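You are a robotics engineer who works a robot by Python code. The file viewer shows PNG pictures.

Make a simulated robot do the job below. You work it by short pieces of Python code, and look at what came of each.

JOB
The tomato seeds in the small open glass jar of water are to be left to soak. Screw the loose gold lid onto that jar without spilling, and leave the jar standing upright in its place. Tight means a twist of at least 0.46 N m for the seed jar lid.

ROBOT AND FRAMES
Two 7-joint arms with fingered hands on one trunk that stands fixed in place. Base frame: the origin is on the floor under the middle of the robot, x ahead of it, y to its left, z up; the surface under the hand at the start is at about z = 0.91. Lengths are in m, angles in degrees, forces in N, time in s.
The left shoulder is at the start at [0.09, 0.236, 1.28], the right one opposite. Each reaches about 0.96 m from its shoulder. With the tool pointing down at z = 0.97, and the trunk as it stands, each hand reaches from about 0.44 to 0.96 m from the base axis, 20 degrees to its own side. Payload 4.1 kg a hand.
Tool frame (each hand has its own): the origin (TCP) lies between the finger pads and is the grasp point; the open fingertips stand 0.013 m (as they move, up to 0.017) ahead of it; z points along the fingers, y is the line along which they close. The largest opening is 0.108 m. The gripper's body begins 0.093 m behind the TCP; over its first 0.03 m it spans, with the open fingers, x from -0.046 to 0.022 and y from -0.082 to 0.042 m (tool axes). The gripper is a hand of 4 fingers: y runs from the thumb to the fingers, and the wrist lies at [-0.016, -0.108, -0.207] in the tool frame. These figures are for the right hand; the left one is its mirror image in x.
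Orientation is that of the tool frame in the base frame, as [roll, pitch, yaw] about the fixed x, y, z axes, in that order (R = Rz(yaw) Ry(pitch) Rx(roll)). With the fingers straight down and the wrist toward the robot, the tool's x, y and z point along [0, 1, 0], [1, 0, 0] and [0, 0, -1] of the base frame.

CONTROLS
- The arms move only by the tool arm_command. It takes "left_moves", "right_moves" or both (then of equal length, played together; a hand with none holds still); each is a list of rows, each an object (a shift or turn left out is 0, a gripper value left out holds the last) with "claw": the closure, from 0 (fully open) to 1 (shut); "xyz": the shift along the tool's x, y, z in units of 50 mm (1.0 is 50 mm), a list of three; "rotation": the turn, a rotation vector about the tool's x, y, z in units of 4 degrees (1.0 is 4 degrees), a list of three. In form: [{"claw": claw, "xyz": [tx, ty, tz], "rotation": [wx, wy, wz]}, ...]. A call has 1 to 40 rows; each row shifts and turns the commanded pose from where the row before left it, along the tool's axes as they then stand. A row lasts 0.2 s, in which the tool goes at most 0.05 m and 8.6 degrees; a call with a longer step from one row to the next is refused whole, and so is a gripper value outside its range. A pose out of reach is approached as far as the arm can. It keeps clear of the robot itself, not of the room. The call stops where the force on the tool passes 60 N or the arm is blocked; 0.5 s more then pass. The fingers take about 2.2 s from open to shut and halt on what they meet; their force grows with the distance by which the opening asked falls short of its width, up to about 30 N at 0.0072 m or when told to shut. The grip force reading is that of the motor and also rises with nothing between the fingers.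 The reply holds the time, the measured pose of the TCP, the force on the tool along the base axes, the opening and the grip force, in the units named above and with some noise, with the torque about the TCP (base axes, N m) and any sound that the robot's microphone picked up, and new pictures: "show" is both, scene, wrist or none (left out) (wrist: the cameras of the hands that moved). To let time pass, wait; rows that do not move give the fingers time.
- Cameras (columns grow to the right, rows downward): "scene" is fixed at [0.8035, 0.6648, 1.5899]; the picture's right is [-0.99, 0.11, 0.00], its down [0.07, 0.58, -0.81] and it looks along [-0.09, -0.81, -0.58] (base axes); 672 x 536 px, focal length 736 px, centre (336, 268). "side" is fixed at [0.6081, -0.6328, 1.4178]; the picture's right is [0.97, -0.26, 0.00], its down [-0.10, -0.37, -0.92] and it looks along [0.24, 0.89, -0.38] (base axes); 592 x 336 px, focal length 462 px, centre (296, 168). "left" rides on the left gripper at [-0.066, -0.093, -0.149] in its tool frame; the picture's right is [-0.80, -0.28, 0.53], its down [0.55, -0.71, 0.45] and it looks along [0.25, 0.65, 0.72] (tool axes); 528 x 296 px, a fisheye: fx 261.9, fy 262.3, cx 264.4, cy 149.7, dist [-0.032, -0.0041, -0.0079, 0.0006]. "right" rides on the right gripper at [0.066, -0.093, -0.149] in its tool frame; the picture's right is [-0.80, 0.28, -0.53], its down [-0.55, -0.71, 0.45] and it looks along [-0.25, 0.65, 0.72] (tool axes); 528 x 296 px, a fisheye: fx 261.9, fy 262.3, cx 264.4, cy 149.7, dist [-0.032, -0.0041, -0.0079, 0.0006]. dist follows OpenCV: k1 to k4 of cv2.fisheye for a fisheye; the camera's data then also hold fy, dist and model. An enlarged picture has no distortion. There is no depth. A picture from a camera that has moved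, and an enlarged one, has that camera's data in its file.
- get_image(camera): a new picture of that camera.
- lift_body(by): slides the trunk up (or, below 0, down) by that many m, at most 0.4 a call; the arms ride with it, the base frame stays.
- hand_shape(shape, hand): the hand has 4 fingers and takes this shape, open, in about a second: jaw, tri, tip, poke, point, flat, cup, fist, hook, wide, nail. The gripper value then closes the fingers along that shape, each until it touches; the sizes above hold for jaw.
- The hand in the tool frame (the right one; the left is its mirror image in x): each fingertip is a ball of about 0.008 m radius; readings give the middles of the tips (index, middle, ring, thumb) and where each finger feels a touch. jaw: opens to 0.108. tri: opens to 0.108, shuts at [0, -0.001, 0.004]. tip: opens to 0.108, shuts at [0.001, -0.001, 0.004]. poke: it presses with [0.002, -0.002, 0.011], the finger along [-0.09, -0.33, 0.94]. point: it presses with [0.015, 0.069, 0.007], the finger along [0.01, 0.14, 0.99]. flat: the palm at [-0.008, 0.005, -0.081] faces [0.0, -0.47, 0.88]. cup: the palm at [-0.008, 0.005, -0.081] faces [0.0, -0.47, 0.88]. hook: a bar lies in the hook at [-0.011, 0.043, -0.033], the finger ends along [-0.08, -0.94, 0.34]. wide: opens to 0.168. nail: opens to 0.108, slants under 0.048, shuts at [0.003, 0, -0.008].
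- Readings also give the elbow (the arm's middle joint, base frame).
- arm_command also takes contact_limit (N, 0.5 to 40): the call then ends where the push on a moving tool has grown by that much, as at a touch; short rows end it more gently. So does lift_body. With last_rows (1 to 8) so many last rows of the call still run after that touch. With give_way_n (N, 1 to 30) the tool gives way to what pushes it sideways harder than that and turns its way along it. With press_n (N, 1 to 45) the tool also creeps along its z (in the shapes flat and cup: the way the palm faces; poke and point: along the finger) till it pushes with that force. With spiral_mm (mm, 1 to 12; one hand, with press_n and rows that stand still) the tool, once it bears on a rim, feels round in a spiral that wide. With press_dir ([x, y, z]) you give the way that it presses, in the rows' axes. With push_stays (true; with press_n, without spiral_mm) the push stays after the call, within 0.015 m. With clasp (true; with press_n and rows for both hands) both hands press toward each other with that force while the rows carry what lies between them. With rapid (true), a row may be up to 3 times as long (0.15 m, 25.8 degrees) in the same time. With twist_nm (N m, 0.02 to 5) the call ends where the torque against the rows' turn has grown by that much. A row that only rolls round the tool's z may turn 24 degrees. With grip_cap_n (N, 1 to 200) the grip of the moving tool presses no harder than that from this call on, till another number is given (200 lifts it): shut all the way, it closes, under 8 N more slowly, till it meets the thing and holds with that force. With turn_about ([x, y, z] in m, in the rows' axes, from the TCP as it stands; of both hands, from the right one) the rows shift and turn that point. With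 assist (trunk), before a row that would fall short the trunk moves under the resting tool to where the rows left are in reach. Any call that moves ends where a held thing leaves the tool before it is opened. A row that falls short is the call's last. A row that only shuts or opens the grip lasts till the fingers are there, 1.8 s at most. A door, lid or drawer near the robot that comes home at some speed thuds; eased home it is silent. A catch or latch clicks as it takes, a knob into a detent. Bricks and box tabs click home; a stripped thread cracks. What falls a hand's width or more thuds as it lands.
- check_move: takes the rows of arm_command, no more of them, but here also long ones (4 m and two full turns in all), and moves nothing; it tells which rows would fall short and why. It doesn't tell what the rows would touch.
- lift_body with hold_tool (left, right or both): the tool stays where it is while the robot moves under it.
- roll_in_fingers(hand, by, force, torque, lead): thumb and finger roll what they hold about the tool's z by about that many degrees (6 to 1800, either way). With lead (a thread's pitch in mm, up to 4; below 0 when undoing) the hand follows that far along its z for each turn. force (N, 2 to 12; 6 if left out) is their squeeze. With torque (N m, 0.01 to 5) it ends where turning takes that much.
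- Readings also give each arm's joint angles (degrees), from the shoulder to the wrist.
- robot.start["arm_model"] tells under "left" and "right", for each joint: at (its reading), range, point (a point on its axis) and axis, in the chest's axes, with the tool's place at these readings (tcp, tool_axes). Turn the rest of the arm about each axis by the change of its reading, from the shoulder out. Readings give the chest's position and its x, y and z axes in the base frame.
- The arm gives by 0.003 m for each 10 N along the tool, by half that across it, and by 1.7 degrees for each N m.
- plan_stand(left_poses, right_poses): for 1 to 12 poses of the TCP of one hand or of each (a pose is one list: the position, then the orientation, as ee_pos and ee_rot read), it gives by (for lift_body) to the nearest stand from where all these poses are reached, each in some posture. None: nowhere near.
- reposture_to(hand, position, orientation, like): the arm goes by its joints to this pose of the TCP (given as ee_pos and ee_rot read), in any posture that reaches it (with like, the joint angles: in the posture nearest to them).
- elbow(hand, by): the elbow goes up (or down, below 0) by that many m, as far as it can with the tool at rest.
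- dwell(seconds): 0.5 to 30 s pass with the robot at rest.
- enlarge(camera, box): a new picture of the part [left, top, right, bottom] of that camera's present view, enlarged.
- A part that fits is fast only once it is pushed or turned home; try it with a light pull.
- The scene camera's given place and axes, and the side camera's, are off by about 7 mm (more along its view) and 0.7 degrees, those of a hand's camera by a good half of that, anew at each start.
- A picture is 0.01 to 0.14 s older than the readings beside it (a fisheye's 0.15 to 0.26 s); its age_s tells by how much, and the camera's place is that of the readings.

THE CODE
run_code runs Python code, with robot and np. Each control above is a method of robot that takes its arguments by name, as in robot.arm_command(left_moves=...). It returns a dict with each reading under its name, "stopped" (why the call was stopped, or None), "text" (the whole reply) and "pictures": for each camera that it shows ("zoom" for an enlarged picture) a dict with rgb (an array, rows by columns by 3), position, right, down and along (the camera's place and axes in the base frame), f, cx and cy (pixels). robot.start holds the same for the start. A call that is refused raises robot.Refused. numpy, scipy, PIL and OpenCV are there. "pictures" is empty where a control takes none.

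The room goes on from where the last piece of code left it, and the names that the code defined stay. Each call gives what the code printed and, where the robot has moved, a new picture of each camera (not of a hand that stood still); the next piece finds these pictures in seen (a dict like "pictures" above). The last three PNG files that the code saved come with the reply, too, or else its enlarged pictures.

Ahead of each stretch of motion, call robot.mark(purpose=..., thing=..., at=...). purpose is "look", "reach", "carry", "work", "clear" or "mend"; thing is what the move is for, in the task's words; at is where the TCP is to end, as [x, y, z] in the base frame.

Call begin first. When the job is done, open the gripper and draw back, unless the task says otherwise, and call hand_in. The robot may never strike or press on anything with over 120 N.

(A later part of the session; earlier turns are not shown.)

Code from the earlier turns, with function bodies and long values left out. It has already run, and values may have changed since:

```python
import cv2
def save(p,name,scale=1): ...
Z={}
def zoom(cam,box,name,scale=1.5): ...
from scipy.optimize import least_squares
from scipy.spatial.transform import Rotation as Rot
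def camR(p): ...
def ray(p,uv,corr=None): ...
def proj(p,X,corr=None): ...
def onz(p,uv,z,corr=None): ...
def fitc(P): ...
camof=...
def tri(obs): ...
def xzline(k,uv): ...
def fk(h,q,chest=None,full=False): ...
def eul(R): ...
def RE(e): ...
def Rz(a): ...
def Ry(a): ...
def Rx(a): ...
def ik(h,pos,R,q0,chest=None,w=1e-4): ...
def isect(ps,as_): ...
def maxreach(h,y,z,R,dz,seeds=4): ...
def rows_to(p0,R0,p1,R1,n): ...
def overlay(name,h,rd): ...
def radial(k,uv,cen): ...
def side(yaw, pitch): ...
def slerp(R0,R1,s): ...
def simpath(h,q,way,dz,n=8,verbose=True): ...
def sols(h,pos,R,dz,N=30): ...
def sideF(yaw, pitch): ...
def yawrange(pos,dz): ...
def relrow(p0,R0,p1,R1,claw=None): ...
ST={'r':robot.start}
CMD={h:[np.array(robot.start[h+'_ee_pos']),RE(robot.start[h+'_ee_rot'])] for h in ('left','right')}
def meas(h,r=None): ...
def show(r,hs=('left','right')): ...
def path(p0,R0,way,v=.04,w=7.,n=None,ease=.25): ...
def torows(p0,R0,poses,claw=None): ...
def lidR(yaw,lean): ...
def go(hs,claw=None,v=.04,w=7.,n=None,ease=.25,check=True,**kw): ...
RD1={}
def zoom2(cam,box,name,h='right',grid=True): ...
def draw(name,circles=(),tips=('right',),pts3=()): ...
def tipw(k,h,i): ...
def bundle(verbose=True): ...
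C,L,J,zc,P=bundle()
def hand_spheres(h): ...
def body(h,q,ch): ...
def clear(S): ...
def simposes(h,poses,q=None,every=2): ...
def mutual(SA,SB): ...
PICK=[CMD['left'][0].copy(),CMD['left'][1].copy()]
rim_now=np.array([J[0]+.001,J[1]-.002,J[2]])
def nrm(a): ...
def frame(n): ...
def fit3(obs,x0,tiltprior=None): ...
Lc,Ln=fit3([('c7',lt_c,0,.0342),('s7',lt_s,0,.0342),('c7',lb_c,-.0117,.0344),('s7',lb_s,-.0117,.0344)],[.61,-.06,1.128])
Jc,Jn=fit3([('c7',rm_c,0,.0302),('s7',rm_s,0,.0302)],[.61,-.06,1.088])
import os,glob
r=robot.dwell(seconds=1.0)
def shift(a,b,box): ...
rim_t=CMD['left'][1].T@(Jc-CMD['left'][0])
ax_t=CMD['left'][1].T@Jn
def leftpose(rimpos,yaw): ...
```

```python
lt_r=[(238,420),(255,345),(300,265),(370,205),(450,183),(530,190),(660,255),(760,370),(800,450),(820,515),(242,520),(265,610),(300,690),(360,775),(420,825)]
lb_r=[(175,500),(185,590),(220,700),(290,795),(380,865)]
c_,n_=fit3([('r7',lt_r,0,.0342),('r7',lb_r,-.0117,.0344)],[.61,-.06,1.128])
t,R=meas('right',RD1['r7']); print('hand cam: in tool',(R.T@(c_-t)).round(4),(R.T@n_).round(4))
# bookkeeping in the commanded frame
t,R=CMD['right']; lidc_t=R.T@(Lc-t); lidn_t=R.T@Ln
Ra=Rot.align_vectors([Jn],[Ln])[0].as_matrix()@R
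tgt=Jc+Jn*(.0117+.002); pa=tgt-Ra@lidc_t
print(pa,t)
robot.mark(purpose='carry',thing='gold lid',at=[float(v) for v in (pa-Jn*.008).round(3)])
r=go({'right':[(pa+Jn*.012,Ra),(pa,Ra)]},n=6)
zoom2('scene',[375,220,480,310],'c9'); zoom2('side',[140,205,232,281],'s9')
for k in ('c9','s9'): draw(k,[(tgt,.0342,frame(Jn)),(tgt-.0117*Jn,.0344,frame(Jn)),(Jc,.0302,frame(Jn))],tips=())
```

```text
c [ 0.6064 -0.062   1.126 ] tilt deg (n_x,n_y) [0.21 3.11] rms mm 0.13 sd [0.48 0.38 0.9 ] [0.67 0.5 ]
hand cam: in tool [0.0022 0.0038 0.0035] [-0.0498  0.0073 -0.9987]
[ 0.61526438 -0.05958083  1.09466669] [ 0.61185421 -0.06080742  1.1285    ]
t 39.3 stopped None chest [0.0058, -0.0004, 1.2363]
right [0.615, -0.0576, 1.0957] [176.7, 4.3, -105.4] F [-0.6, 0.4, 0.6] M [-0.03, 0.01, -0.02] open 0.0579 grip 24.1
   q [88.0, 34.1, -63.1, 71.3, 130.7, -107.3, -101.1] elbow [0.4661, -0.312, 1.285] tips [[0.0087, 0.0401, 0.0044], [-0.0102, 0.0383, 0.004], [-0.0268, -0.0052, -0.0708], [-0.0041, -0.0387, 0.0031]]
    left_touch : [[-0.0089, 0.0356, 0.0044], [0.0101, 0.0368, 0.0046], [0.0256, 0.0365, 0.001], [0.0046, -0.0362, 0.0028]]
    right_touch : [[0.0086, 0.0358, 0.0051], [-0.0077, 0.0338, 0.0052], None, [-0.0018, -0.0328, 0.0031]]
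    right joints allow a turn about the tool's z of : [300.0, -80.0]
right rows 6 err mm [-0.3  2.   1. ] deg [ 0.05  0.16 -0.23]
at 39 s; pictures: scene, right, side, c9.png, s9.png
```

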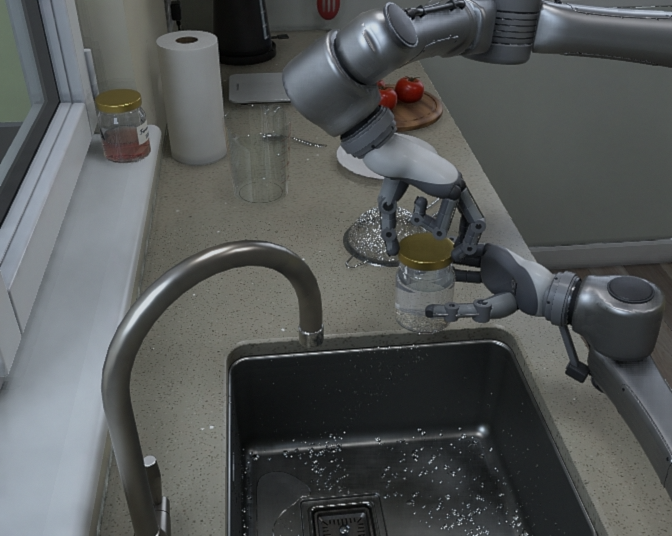

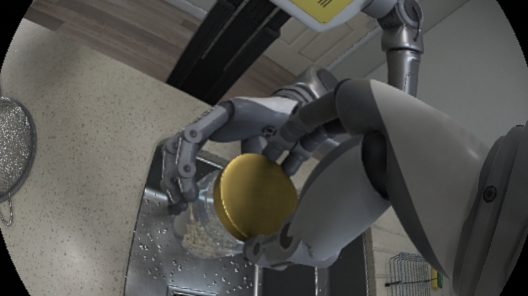

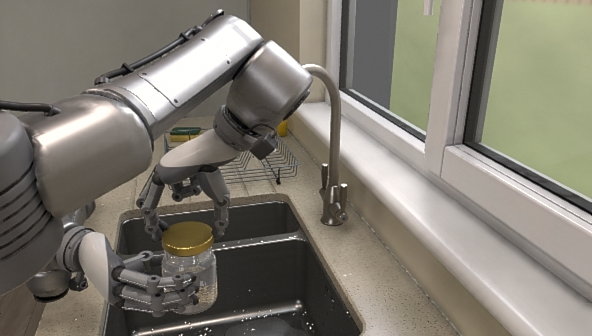

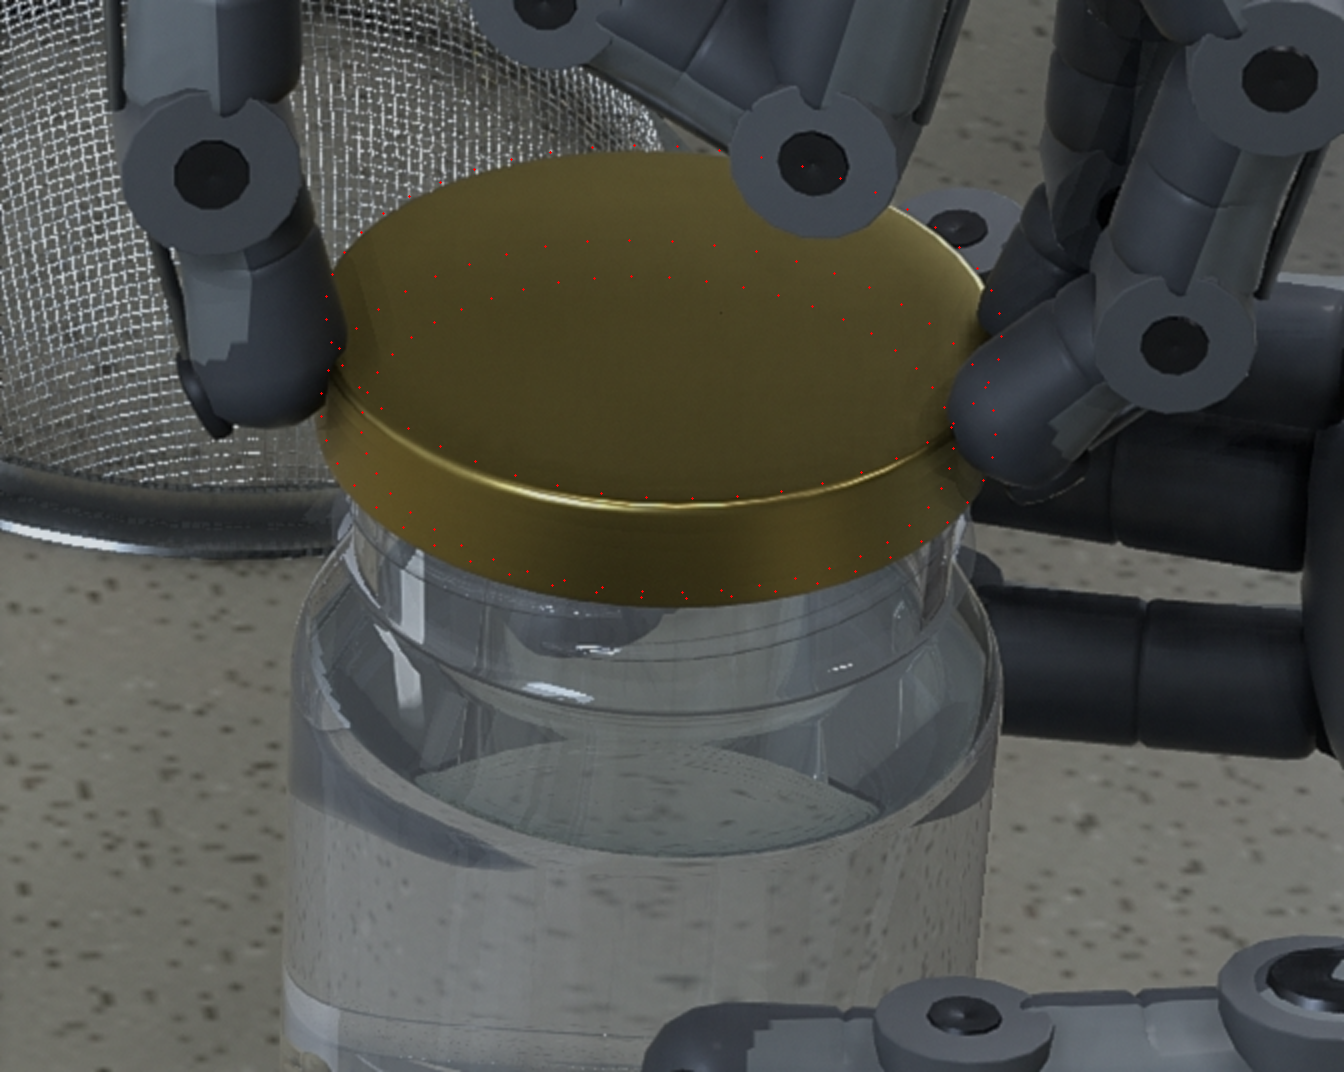

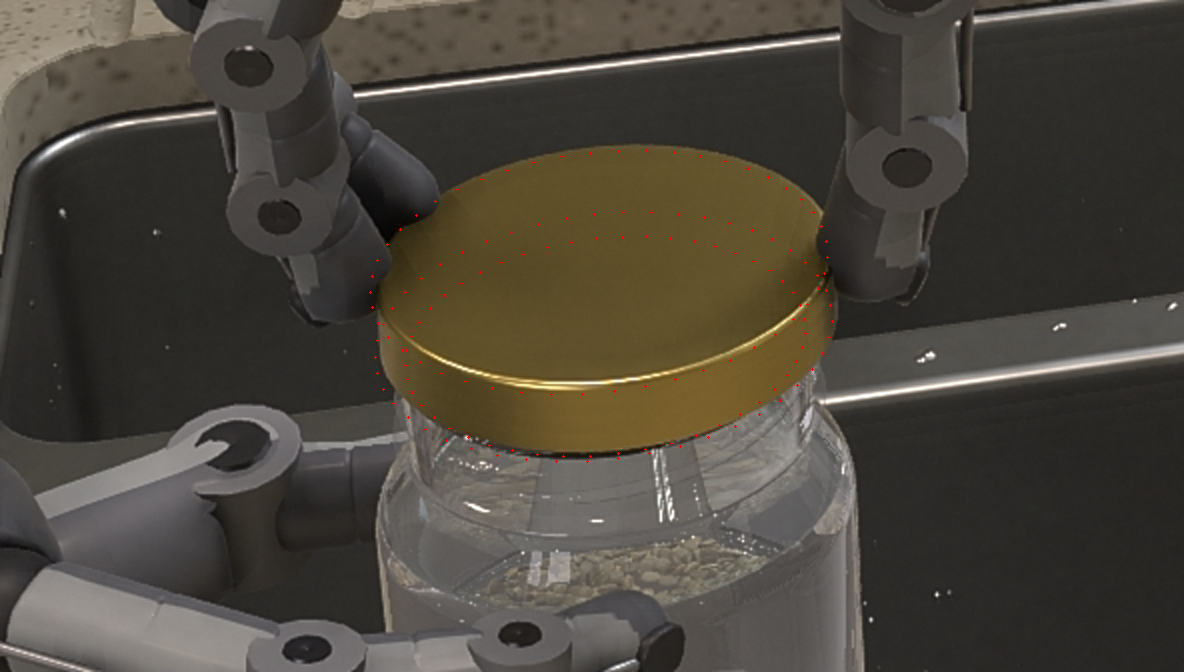

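```python
Lc2,Ln2=fit3([('c9',[(335,275),(400,205),(500,168),(620,150),(720,155),(900,213),(960,258),(945,438),(870,476),(780,498),(680,507),(580,503),(500,486),(420,451),(360,404)],0,.0342),
('c9',[(320,440),(370,512),(450,563),(560,596),(670,607),(790,597),(880,570),(950,524)],-.0117,.0344),
('s9',[(380,295),(400,335),(450,365),(520,383),(600,384),(690,367),(770,331),(820,290),(800,192),(740,161),(640,144),(540,157),(460,187)],0,.0342),
('s9',[(383,370),(420,418),(490,446),(570,453),(660,444),(750,415),(810,372)],-.0117,.0344)],tgt)
e=Lc2-tgt; print('offset mm',(e*1000).round(1),'tilt',np.degrees(Ln2-Jn).round(2))
t,R=meas('right'); print('in tool meas',(R.T@(Lc2-t)).round(4),(R.T@Ln2).round(4))
lat=e-Jn*(e@Jn)
if np.linalg.norm(lat)<.003 and np.degrees(np.linalg.norm(Ln2-Jn))<1.5:
    p0,R0=CMD['right']
    poses=[(p0-lat*min(1,(i+1)/2)-Jn*.001*i,R0) for i in range(13)]
    r=robot.arm_command(right_moves=torows(p0,R0,poses),contact_limit=2.5)
    show(r); pm,Rm=meas('right'); print('went mm',((pm-t)*1000).round(1))
    zoom2('scene',[375,220,480,310],'c10'); zoom2('side',[140,205,232,281],'s10'); zoom2('left',[200,90,360,260],'l10')
    print('jar in left cam',shift('l7','l10',(480,220,810,790)))
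    for k in ('c10','s10'): draw(k,[(Jc,.0302,frame(Jn))],tips=())
```

```text
c [ 0.6127 -0.0607  1.0923] tilt deg (n_x,n_y) [ 1.62 -1.86] rms mm 0.21 sd [0.09 0.1  0.06] [0.22 0.15]
offset mm [0.8 1.5 0.1] tilt [0.32 0.41 0.01]
in tool meas [0.0038 0.0012 0.0032] [-0.0512  0.0218 -0.9984]
t 42.0 stopped stopped in row 11 (right hand): the force on the tool changed by as much as was asked; the commanded pose now lies on the row's line, as far along as the tool got chest [0.0058, -0.0004, 1.2363]
left [0.6051, -0.0576, 1.0224] [-179.0, -84.9, -1.0] F [-0.8, -0.5, -6.0] M [0.03, -0.02, 0.04] open 0.058 grip 30.3
   q [47.3, 32.8, -77.6, 115.5, -34.9, -52.8, 2.4] elbow [0.3648, 0.3817, 1.027] tips [[-0.0106, 0.0415, 0.0045], [0.0095, 0.0422, 0.0038], [0.0284, 0.0422, -0.0002], [0.0033, -0.0414, 0.0036]]
right [0.6144, -0.0584, 1.0888] [176.8, 4.4, -105.5] F [0.6, 0.4, 3.0] M [0.04, -0.04, -0.01] open 0.057 grip 23.8
   q [87.2, 34.3, -63.0, 72.1, 130.1, -106.8, -101.1] elbow [0.4664, -0.3143, 1.2777] tips [[0.0087, 0.0401, 0.0044], [-0.0087, 0.0383, 0.0034], [-0.0268, -0.0052, -0.0708], [-0.0041, -0.0387, 0.0031]]
    left_touch : [[-0.0097, 0.0355, 0.004], [0.0089, 0.0369, 0.0039], [0.0256, 0.0376, 0.0006], [0.0036, -0.0357, 0.0028]]
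    right_touch : [[0.0086, 0.0359, 0.0049], [-0.0078, 0.0343, 0.0051], None, [-0.0024, -0.0328, 0.0042]]
    right joints allow a turn about the tool's z of : [300.0, -80.0]
    stopped in row 11 (right hand) : the force on the tool changed by as much as was asked; the commanded pose now lies on the row's line, as far along as the tool got
went mm [-0.6 -0.8 -6.9]
jar in left cam (np.float32(2.1), np.float32(0.4), 0.9)
at 43 s; pictures: scene, right, side, l10.png, c10.png, s10.png
```

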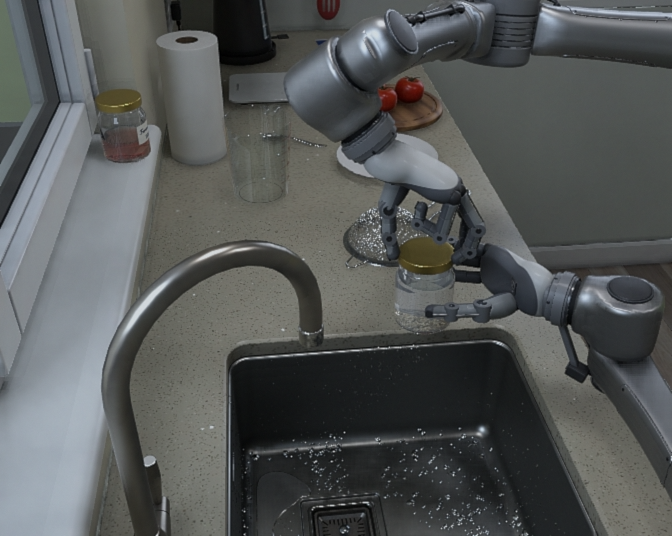

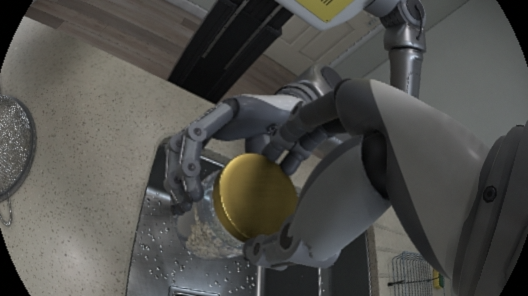

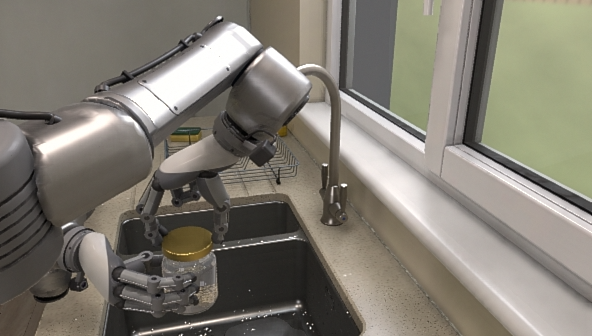

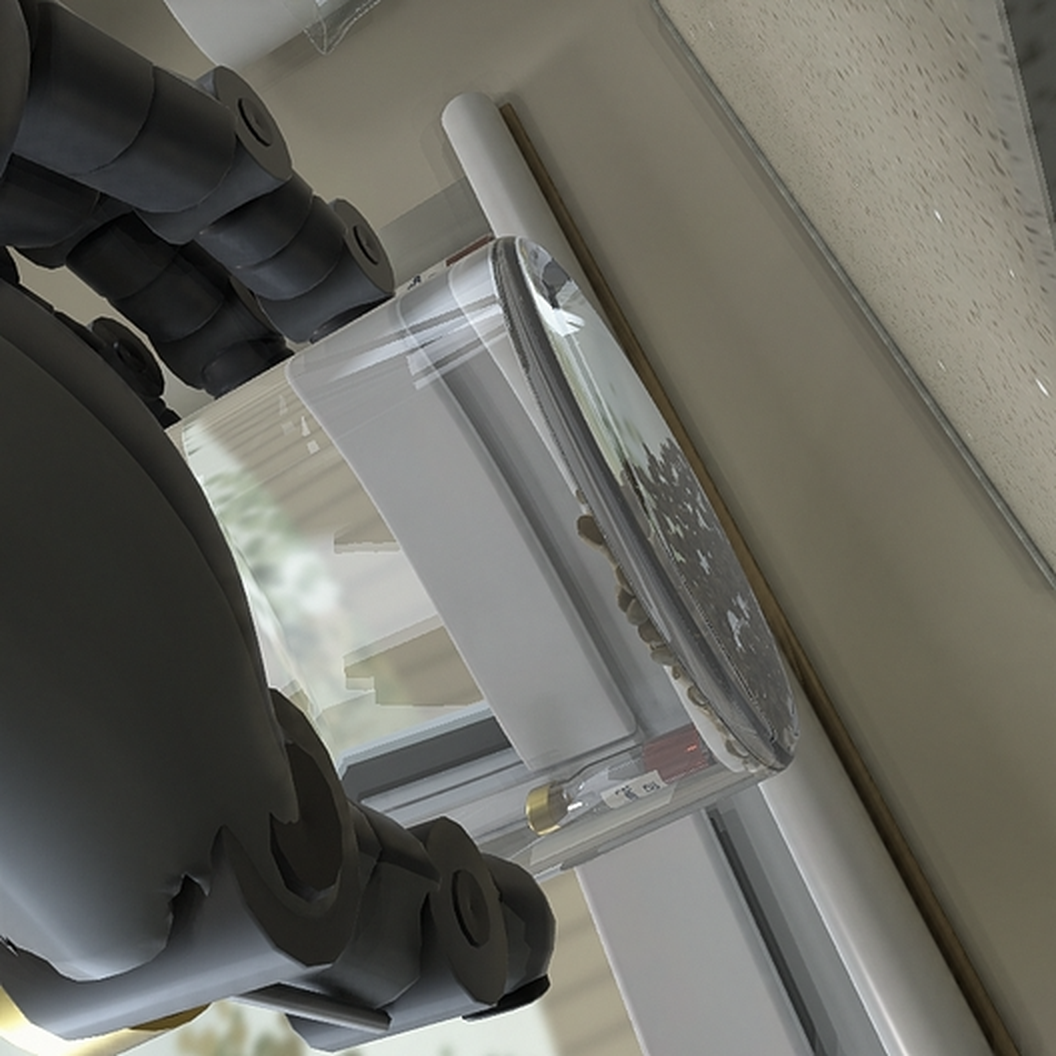

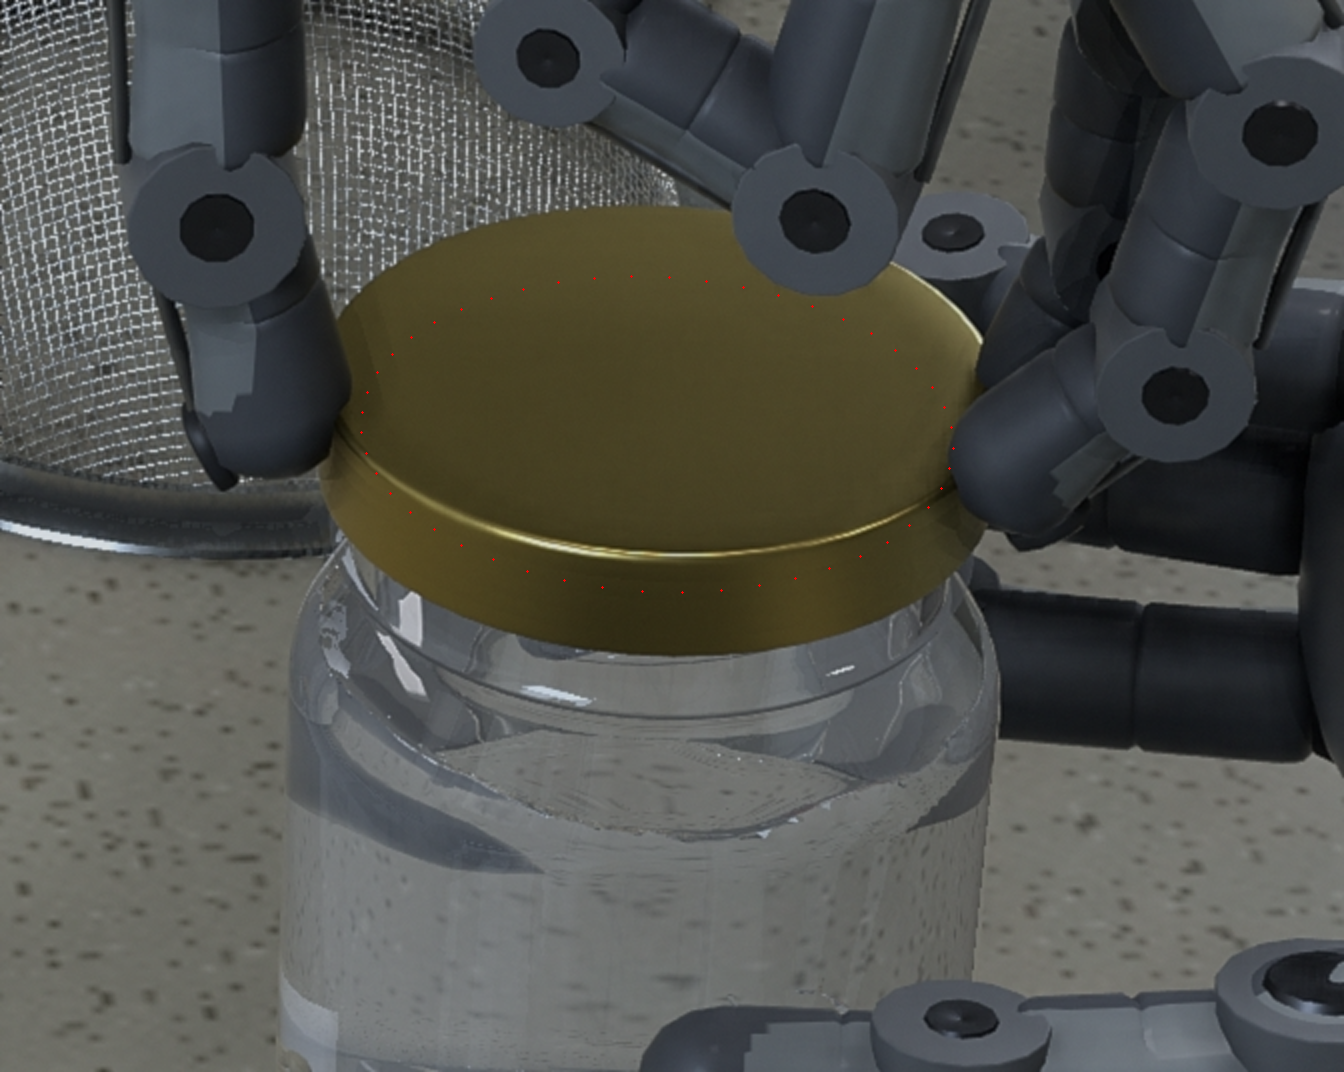

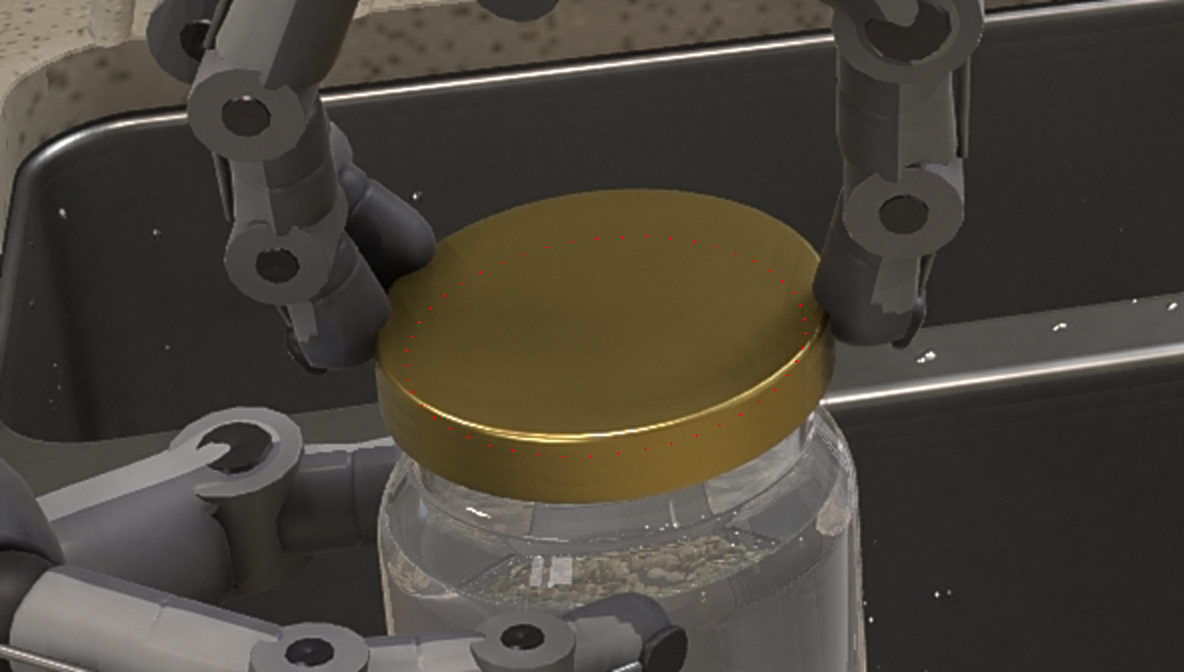

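```python
lidc_t=np.array([.0035,.0016,.0032]); lidn_t=np.array([-.048,.02,-.9986]); lidn_t/=np.linalg.norm(lidn_t)
def screwrows(angles,pitch,shift_base=np.zeros(3),claw=None):
    rows=[]; R=meas('right')[1]; tot=sum(angles)
    for a in angles:
        dR=Rot.from_rotvec(-lidn_t*np.radians(a)).as_matrix()
        sh=lidc_t-dR@lidc_t-lidn_t*pitch*a/360+R.T@shift_base*(a/tot)
        row={'xyz':[float(v) for v in sh/.05],'rotation':[float(v) for v in -lidn_t*a/4]}
        if claw is not None: row['claw']=claw
        rows.append(row); R=R@dR
    return rows
R_start=meas('right')[1]; TURN={'a':0.,'R':R_start}
def status(tag,pics=True):
    t,R=meas('right'); d=Rot.from_matrix(R@TURN['R'].T).as_rotvec(); TURN['a']+=-np.degrees(d@Jn); TURN['R']=R
    c=t+R@lidc_t; r=ST['r']
    print('turned',round(TURN['a'],1),'lid centre',c.round(4),'height over rim mm',round((c-Jc)@Jn*1000,1),'axis',np.degrees(R@lidn_t)[:2].round(1),'twist R',round(np.array(r['right_moment'])@Jn,2),'L',round(np.array(r['left_moment'])@Jn,2))
    if pics:
        zoom2('left',[200,90,360,260],'l'+tag); print('jar in left cam',shift('l7','l'+tag,(480,220,810,790)))
        zoom2('scene',[365,220,490,340],'c'+tag); zoom2('side',[125,205,250,320],'s'+tag)
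        for k in ('c'+tag,'s'+tag): draw(k,[(Jc,.0302,frame(Jn)),(Jc-.0893*Jn,.0365,frame(Jn))],tips=())
status('x',False)
robot.mark(purpose='work',thing='gold lid',at=[float(v) for v in meas('right')[0].round(3)])
r=robot.arm_command(right_moves=screwrows([3,6]+[8]*10+[6,3],.0035),twist_nm=.3); show(r); status('11')
```

```text
turned 0.0 lid centre [ 0.6118 -0.0611  1.0854] height over rim mm 6.9 axis [ 1.5 -2.1] twist R -0.01 L 0.04
t 46.3 stopped stopped in row 13 (right hand): the torque grew by the amount asked; the commanded pose is now the measured one chest [0.0069, 0.0, 1.2383]
left [0.6045, -0.0589, 1.0202] [177.7, -84.9, 1.8] F [-2.5, 1.3, -5.7] M [-0.07, 0.0, 0.1] open 0.0579 grip 29.9
   q [46.7, 32.9, -77.7, 115.2, -35.9, -51.7, 2.9] elbow [0.3647, 0.3809, 1.0245] tips [[-0.0106, 0.0415, 0.0045], [0.0095, 0.0422, 0.0038], [0.0289, 0.0418, 0.0006], [0.0033, -0.0414, 0.0036]]
right [0.6165, -0.0662, 1.0905] [176.8, 0.7, 166.2] F [3.0, -0.3, 1.5] M [0.05, -0.05, -0.15] open 0.0429 grip 23.6
   q [89.9, 60.3, -80.2, 112.9, 104.2, -42.9, -8.6] elbow [0.3901, -0.4605, 1.3372] tips [[0.0099, 0.033, 0.0039], [-0.0107, 0.0321, 0.0046], [-0.0268, -0.0052, -0.0708], [-0.0023, -0.0278, 0.0024]]
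    left_touch : [[-0.009, 0.0359, 0.0041], [0.0097, 0.037, 0.0041], [0.0263, 0.0369, 0.0011], [0.0042, -0.036, 0.0034]]
    right_touch : [[0.011, 0.0341, 0.0122], [-0.0053, 0.0297, 0.0118], None, [0.0007, -0.0322, 0.0122]]
    right joints allow a turn about the tool's z of : [160.0, -170.0]
    stopped in row 13 (right hand) : the torque grew by the amount asked; the commanded pose is now the measured one
turned 88.4 lid centre [ 0.6136 -0.0636  1.0874] height over rim mm 8.9 axis [ 1.5 -2.5] twist R -0.15 L 0.1
jar in left cam (np.float32(-2.2), np.float32(-3.3), 0.58)
at 46 s; pictures: scene, right, side, l11.png, c11.png, s11.png
```

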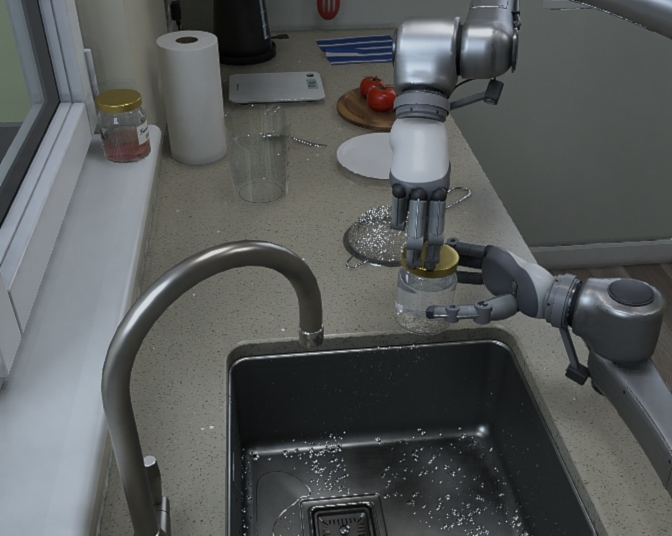

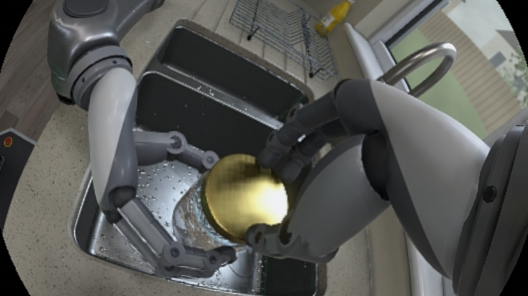

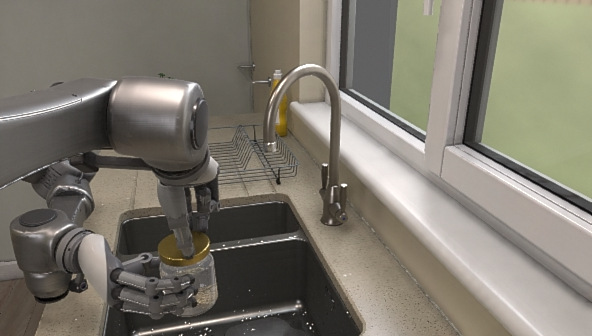

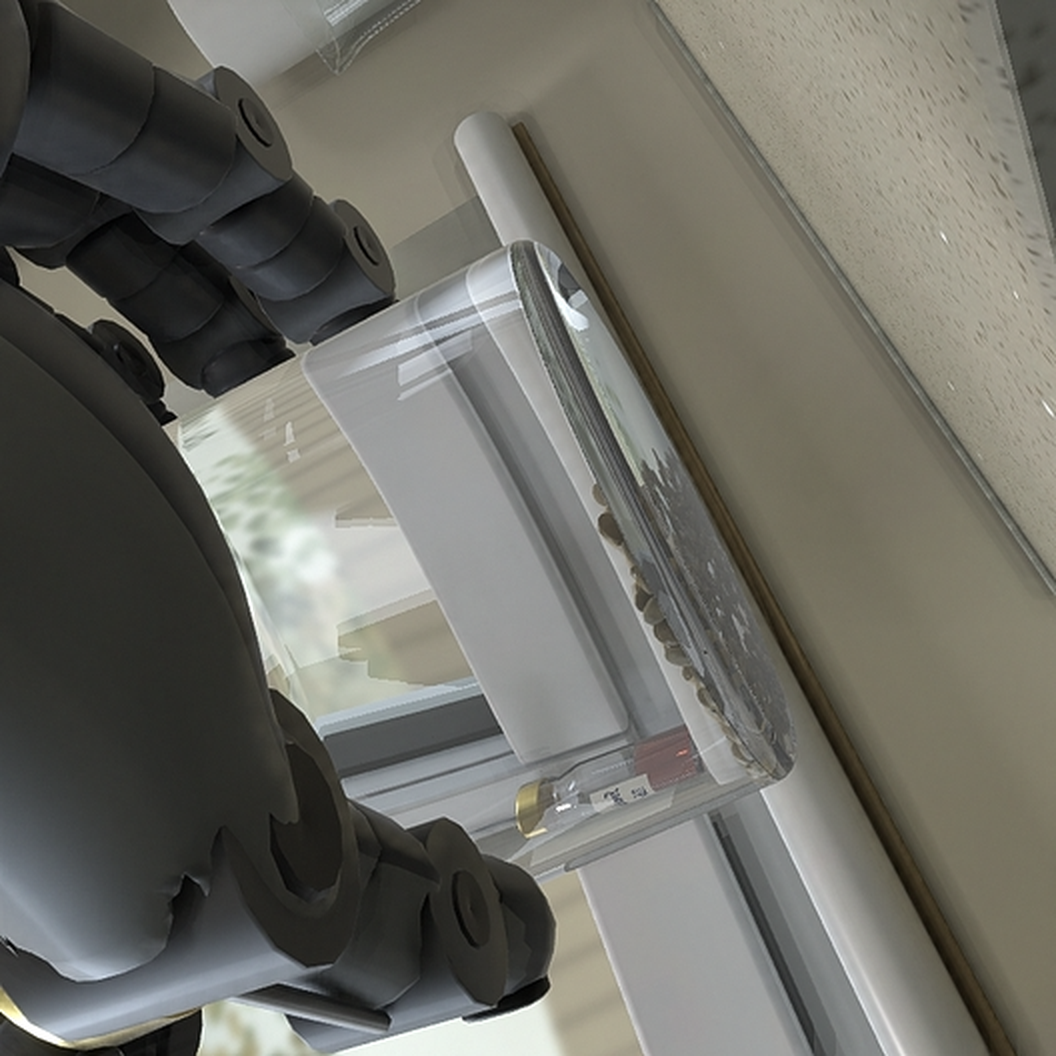

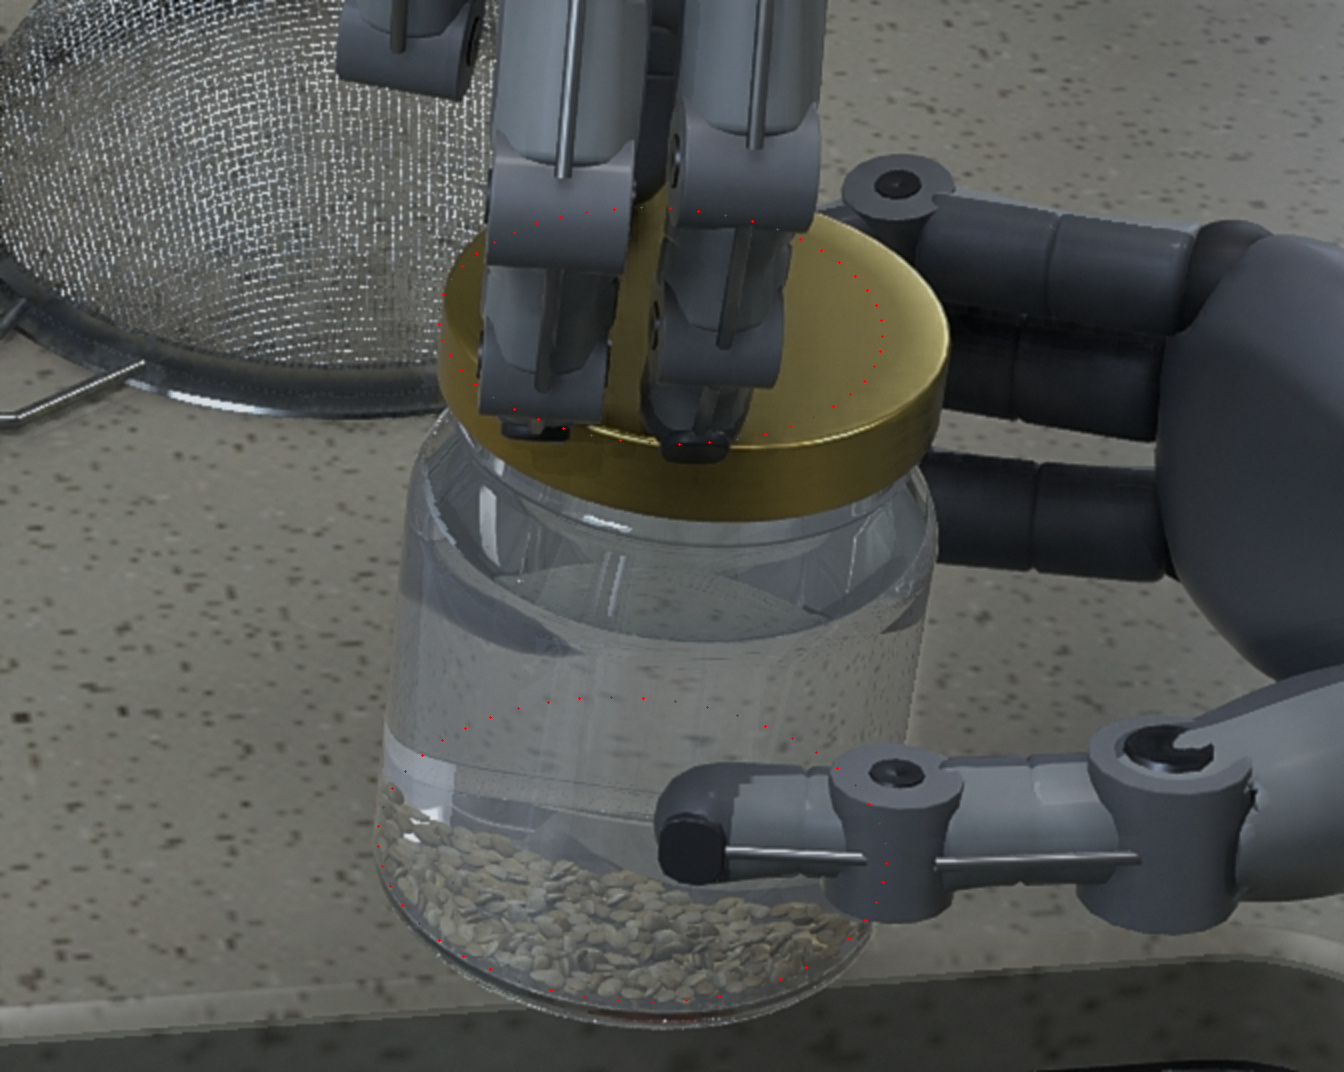

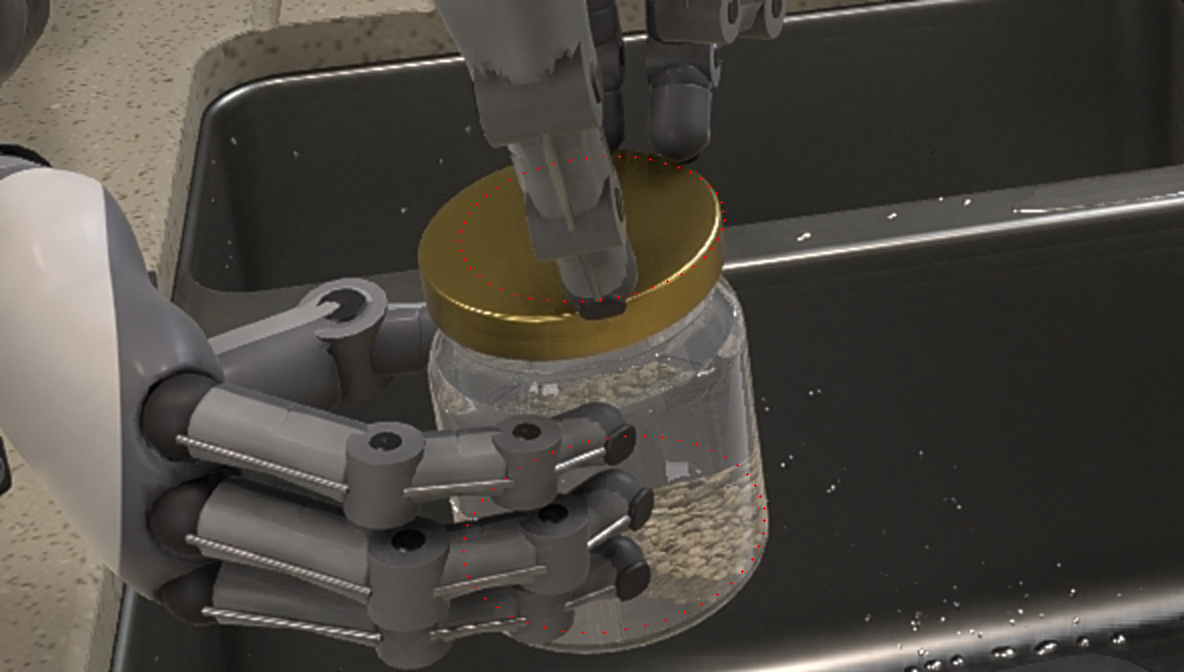

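```python
def fitjar(sil,bot,x0):
    """x: bottom centre + tilt; sil: side outline points; bot: outline points of the foot"""
    def res(x):
        n=nrm(x[3:5]); r=[]
        for k,v in sil:
            o,d=ray(Z[k],np.array(v)/2,C[camof[k]]); m=np.cross(d,n); m/=np.linalg.norm(m,axis=1)[:,None]
            r+=list((np.abs(m@(x[:3]-o))-x[5])/.0002)
        for k,v in bot:
            o,d=ray(Z[k],np.array(v)/2,C[camof[k]]); c=x[:3]+n*.003
            X=o+d*(((c-o)@n)/(d@n))[:,None]; u=X-c; ru=np.linalg.norm(u,axis=1); u/=ru[:,None]
            t=np.cross(n,u); m=np.cross(t,d); m/=np.linalg.norm(m,axis=1)[:,None]
            r+=list(((ru-(x[5]-.003))*np.abs((m*u).sum(1))-.003)/.0003)
        return np.array(r)
    s=least_squares(res,np.r_[x0,0,0,.037],x_scale=.01); sd=np.sqrt(np.diag(np.linalg.inv(s.jac.T@s.jac)))
    print('foot',s.x[:3].round(4),'tilt',np.degrees(s.x[3:5]).round(2),'R',s.x[5].round(4),'rms',round(np.sqrt(np.mean(s.fun**2)),2),'sd',(sd[:3]*1000).round(2),np.degrees(sd[3:5]).round(2))
    return s.x[:3],nrm(s.x[3:5])
print('before'); B0,n0=fitjar([('c7b',[(319,400),(315,550),(311,720),(929,400),(918,520),(909,620)]),('s7b',[(573,290),(578,345),(890,270),(895,370),(898,450)])],
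  [('c7b',[(330,828),(420,915),(520,950),(620,960),(720,948),(800,912)]),('s7b',[(660,570),(730,580),(810,565),(870,525)])],[.61,-.06,.985])
print('rim-foot',(Jc-B0).round(4))
print('now'); B1,n1=fitjar([('c11',[(408,490),(398,600),(386,720),(375,830),(938,530),(922,640),(912,730)]),('s11',[(430,360),(435,400),(745,320),(757,420),(768,520)])],
  [('c11',[(385,890),(450,968),(550,1015),(650,1030),(750,1018),(830,980)]),('s11',[(540,648),(600,651),(680,630),(740,585)])],[.61,-.06,.985])
Lc3,Ln3=fit3([('c11',[(448,285),(470,243),(830,218),(890,252),(935,295),(948,340),(925,390),(870,425),(800,444),(750,447),(620,435),(590,427)],0,.0342),
('c11',[(440,380),(470,437),(540,487),(630,514),(720,522),(810,514),(880,488),(925,448)],-.0117,.0344),
('s11',[(420,262),(435,215),(480,178),(640,151),(700,175),(721,215),(705,255),(660,293),(560,318),(520,319),(470,311),(435,291)],0,.0342),
('s11',[(430,315),(470,348),(530,360),(600,352),(670,322),(715,278)],-.0117,.0344)],tgt)
print('lid in jar frame',(frame(n1).T@(Lc3-B1)).round(4),'axis foot->lid',np.degrees((Lc3-B1)/np.linalg.norm(Lc3-B1))[:2].round(2))
```

```text
before
foot [ 0.6093 -0.0595  0.9855] tilt [1.76 0.68] R 0.0369 rms 1.02 sd [0.19 0.79 0.16] [0.25 1.14]
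rim-foot [ 0.0024 -0.0022  0.093 ]
now
foot [ 0.6096 -0.0592  0.9828] tilt [-1.37 -0.4 ] R 0.0368 rms 1.15 sd [0.17 0.6  0.16] [0.21 0.83]
c [ 0.6065 -0.0626  1.0789] tilt deg (n_x,n_y) [-1.48 -2.81] rms mm 0.37 sd [0.08 0.14 0.08] [0.24 0.22]
lid in jar frame [-0.0008 -0.0027  0.0962] axis foot->lid [-1.87 -2.01]
at 46 s; pictures: none, as the robot has not moved
```

```python
CMD['right']=list(meas('right'))
Jn2=nrm(np.radians([-1.6,-2.4])); 
def gripR(yaw,n): return Rot.align_vectors([n],[[0,0,1]])[0].as_matrix()@lidR(yaw,.3)
lidc_g=np.array([0.000,.001,-.0015])
Lest=Lc3+[.0005,.001,.001]
p0,R0=CMD['right']; R1=gripR(30,Jn2); p1=Lest-R1@lidc_g
print(p0,p1)
up=p0+[0,0,.003]
poses=[(p0+[0,0,.002],R0),(up,R0),(up,R0)]+path(up,R0,[(p1+Jn2*.012,gripR(42,Jn2)),(p1+Jn2*.008,R1),(p1,R1)],n=11)
robot.mark(purpose='mend',thing='gold lid',at=[float(v) for v in p1.round(3)])
r=robot.arm_command(right_moves=torows(p0,R0,poses,.19)); show(r); CMD['right']=[p1,R1]
t,R=meas('right'); print('err',((t-p1)*1000).round(1),np.degrees(Rot.from_matrix(R@R1.T).as_rotvec()).round(2))
zoom2('scene',[365,220,490,340],'c12'); zoom2('side',[125,205,250,320],'s12'); zoom2('right',[195,130,325,260],'r12')
for k in ('c12','s12','r12'): draw(k,[(Lest,.0342,frame(Jn2))],tips=('right',))
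```

```text
[ 0.6165 -0.0662  1.0905] [ 0.60615663 -0.06201881  1.0783961 ]
t 50.4 stopped None chest [0.006, -0.0002, 1.2398]
left [0.6049, -0.0587, 1.0205] [-178.2, -84.8, -2.5] F [-0.2, 0.1, -3.9] M [0.02, 0.0, -0.02] open 0.0579 grip 29.7
   q [46.6, 33.0, -77.7, 114.9, -35.9, -51.4, 3.0] elbow [0.3632, 0.3824, 1.0265] tips [[-0.0106, 0.0415, 0.0045], [0.0095, 0.0422, 0.0038], [0.0289, 0.0418, 0.0006], [0.0033, -0.0414, 0.0036]]
right [0.6062, -0.0604, 1.0779] [177.2, -1.0, 120.2] F [-0.1, -0.3, -1.0] M [0.01, -0.01, -0.04] open 0.0884 grip 0.0
   q [87.5, 59.1, -85.5, 127.3, 53.2, -56.7, 71.3] elbow [0.3963, -0.4583, 1.3179] tips [[0.0092, 0.052, 0.0045], [-0.0098, 0.0519, 0.0037], [-0.027, -0.0068, -0.0604], [-0.0061, -0.0517, 0.0025]]
    left_touch : [[-0.0085, 0.0363, 0.0042], [0.0096, 0.037, 0.0043], [0.0261, 0.0368, 0.0009], [0.0042, -0.0355, 0.0026]]
    right joints allow a turn about the tool's z of : [110.0, -220.0]
err [ 0.   1.6 -0.5] [-0.28 -0.07  0.17]
c12 right [456. 504.] 60
c12 right [364. 434.] 60
c12 right [ 648. -153.] 59
c12 right [937. 218.] 56
s12 right [730. 141.] 32
s12 right [775. 168.] 32
s12 right [577.  58.] 36
s12 right [385. 347.] 36
r12 right [639. 121.] 71
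r12 right [774. 209.] 70
r12 right [1323.  550.] 108
r12 right [ 474. 1135.] 101
at 50 s; pictures: scene, right, side, c12.png, s12.png, r12.png
```

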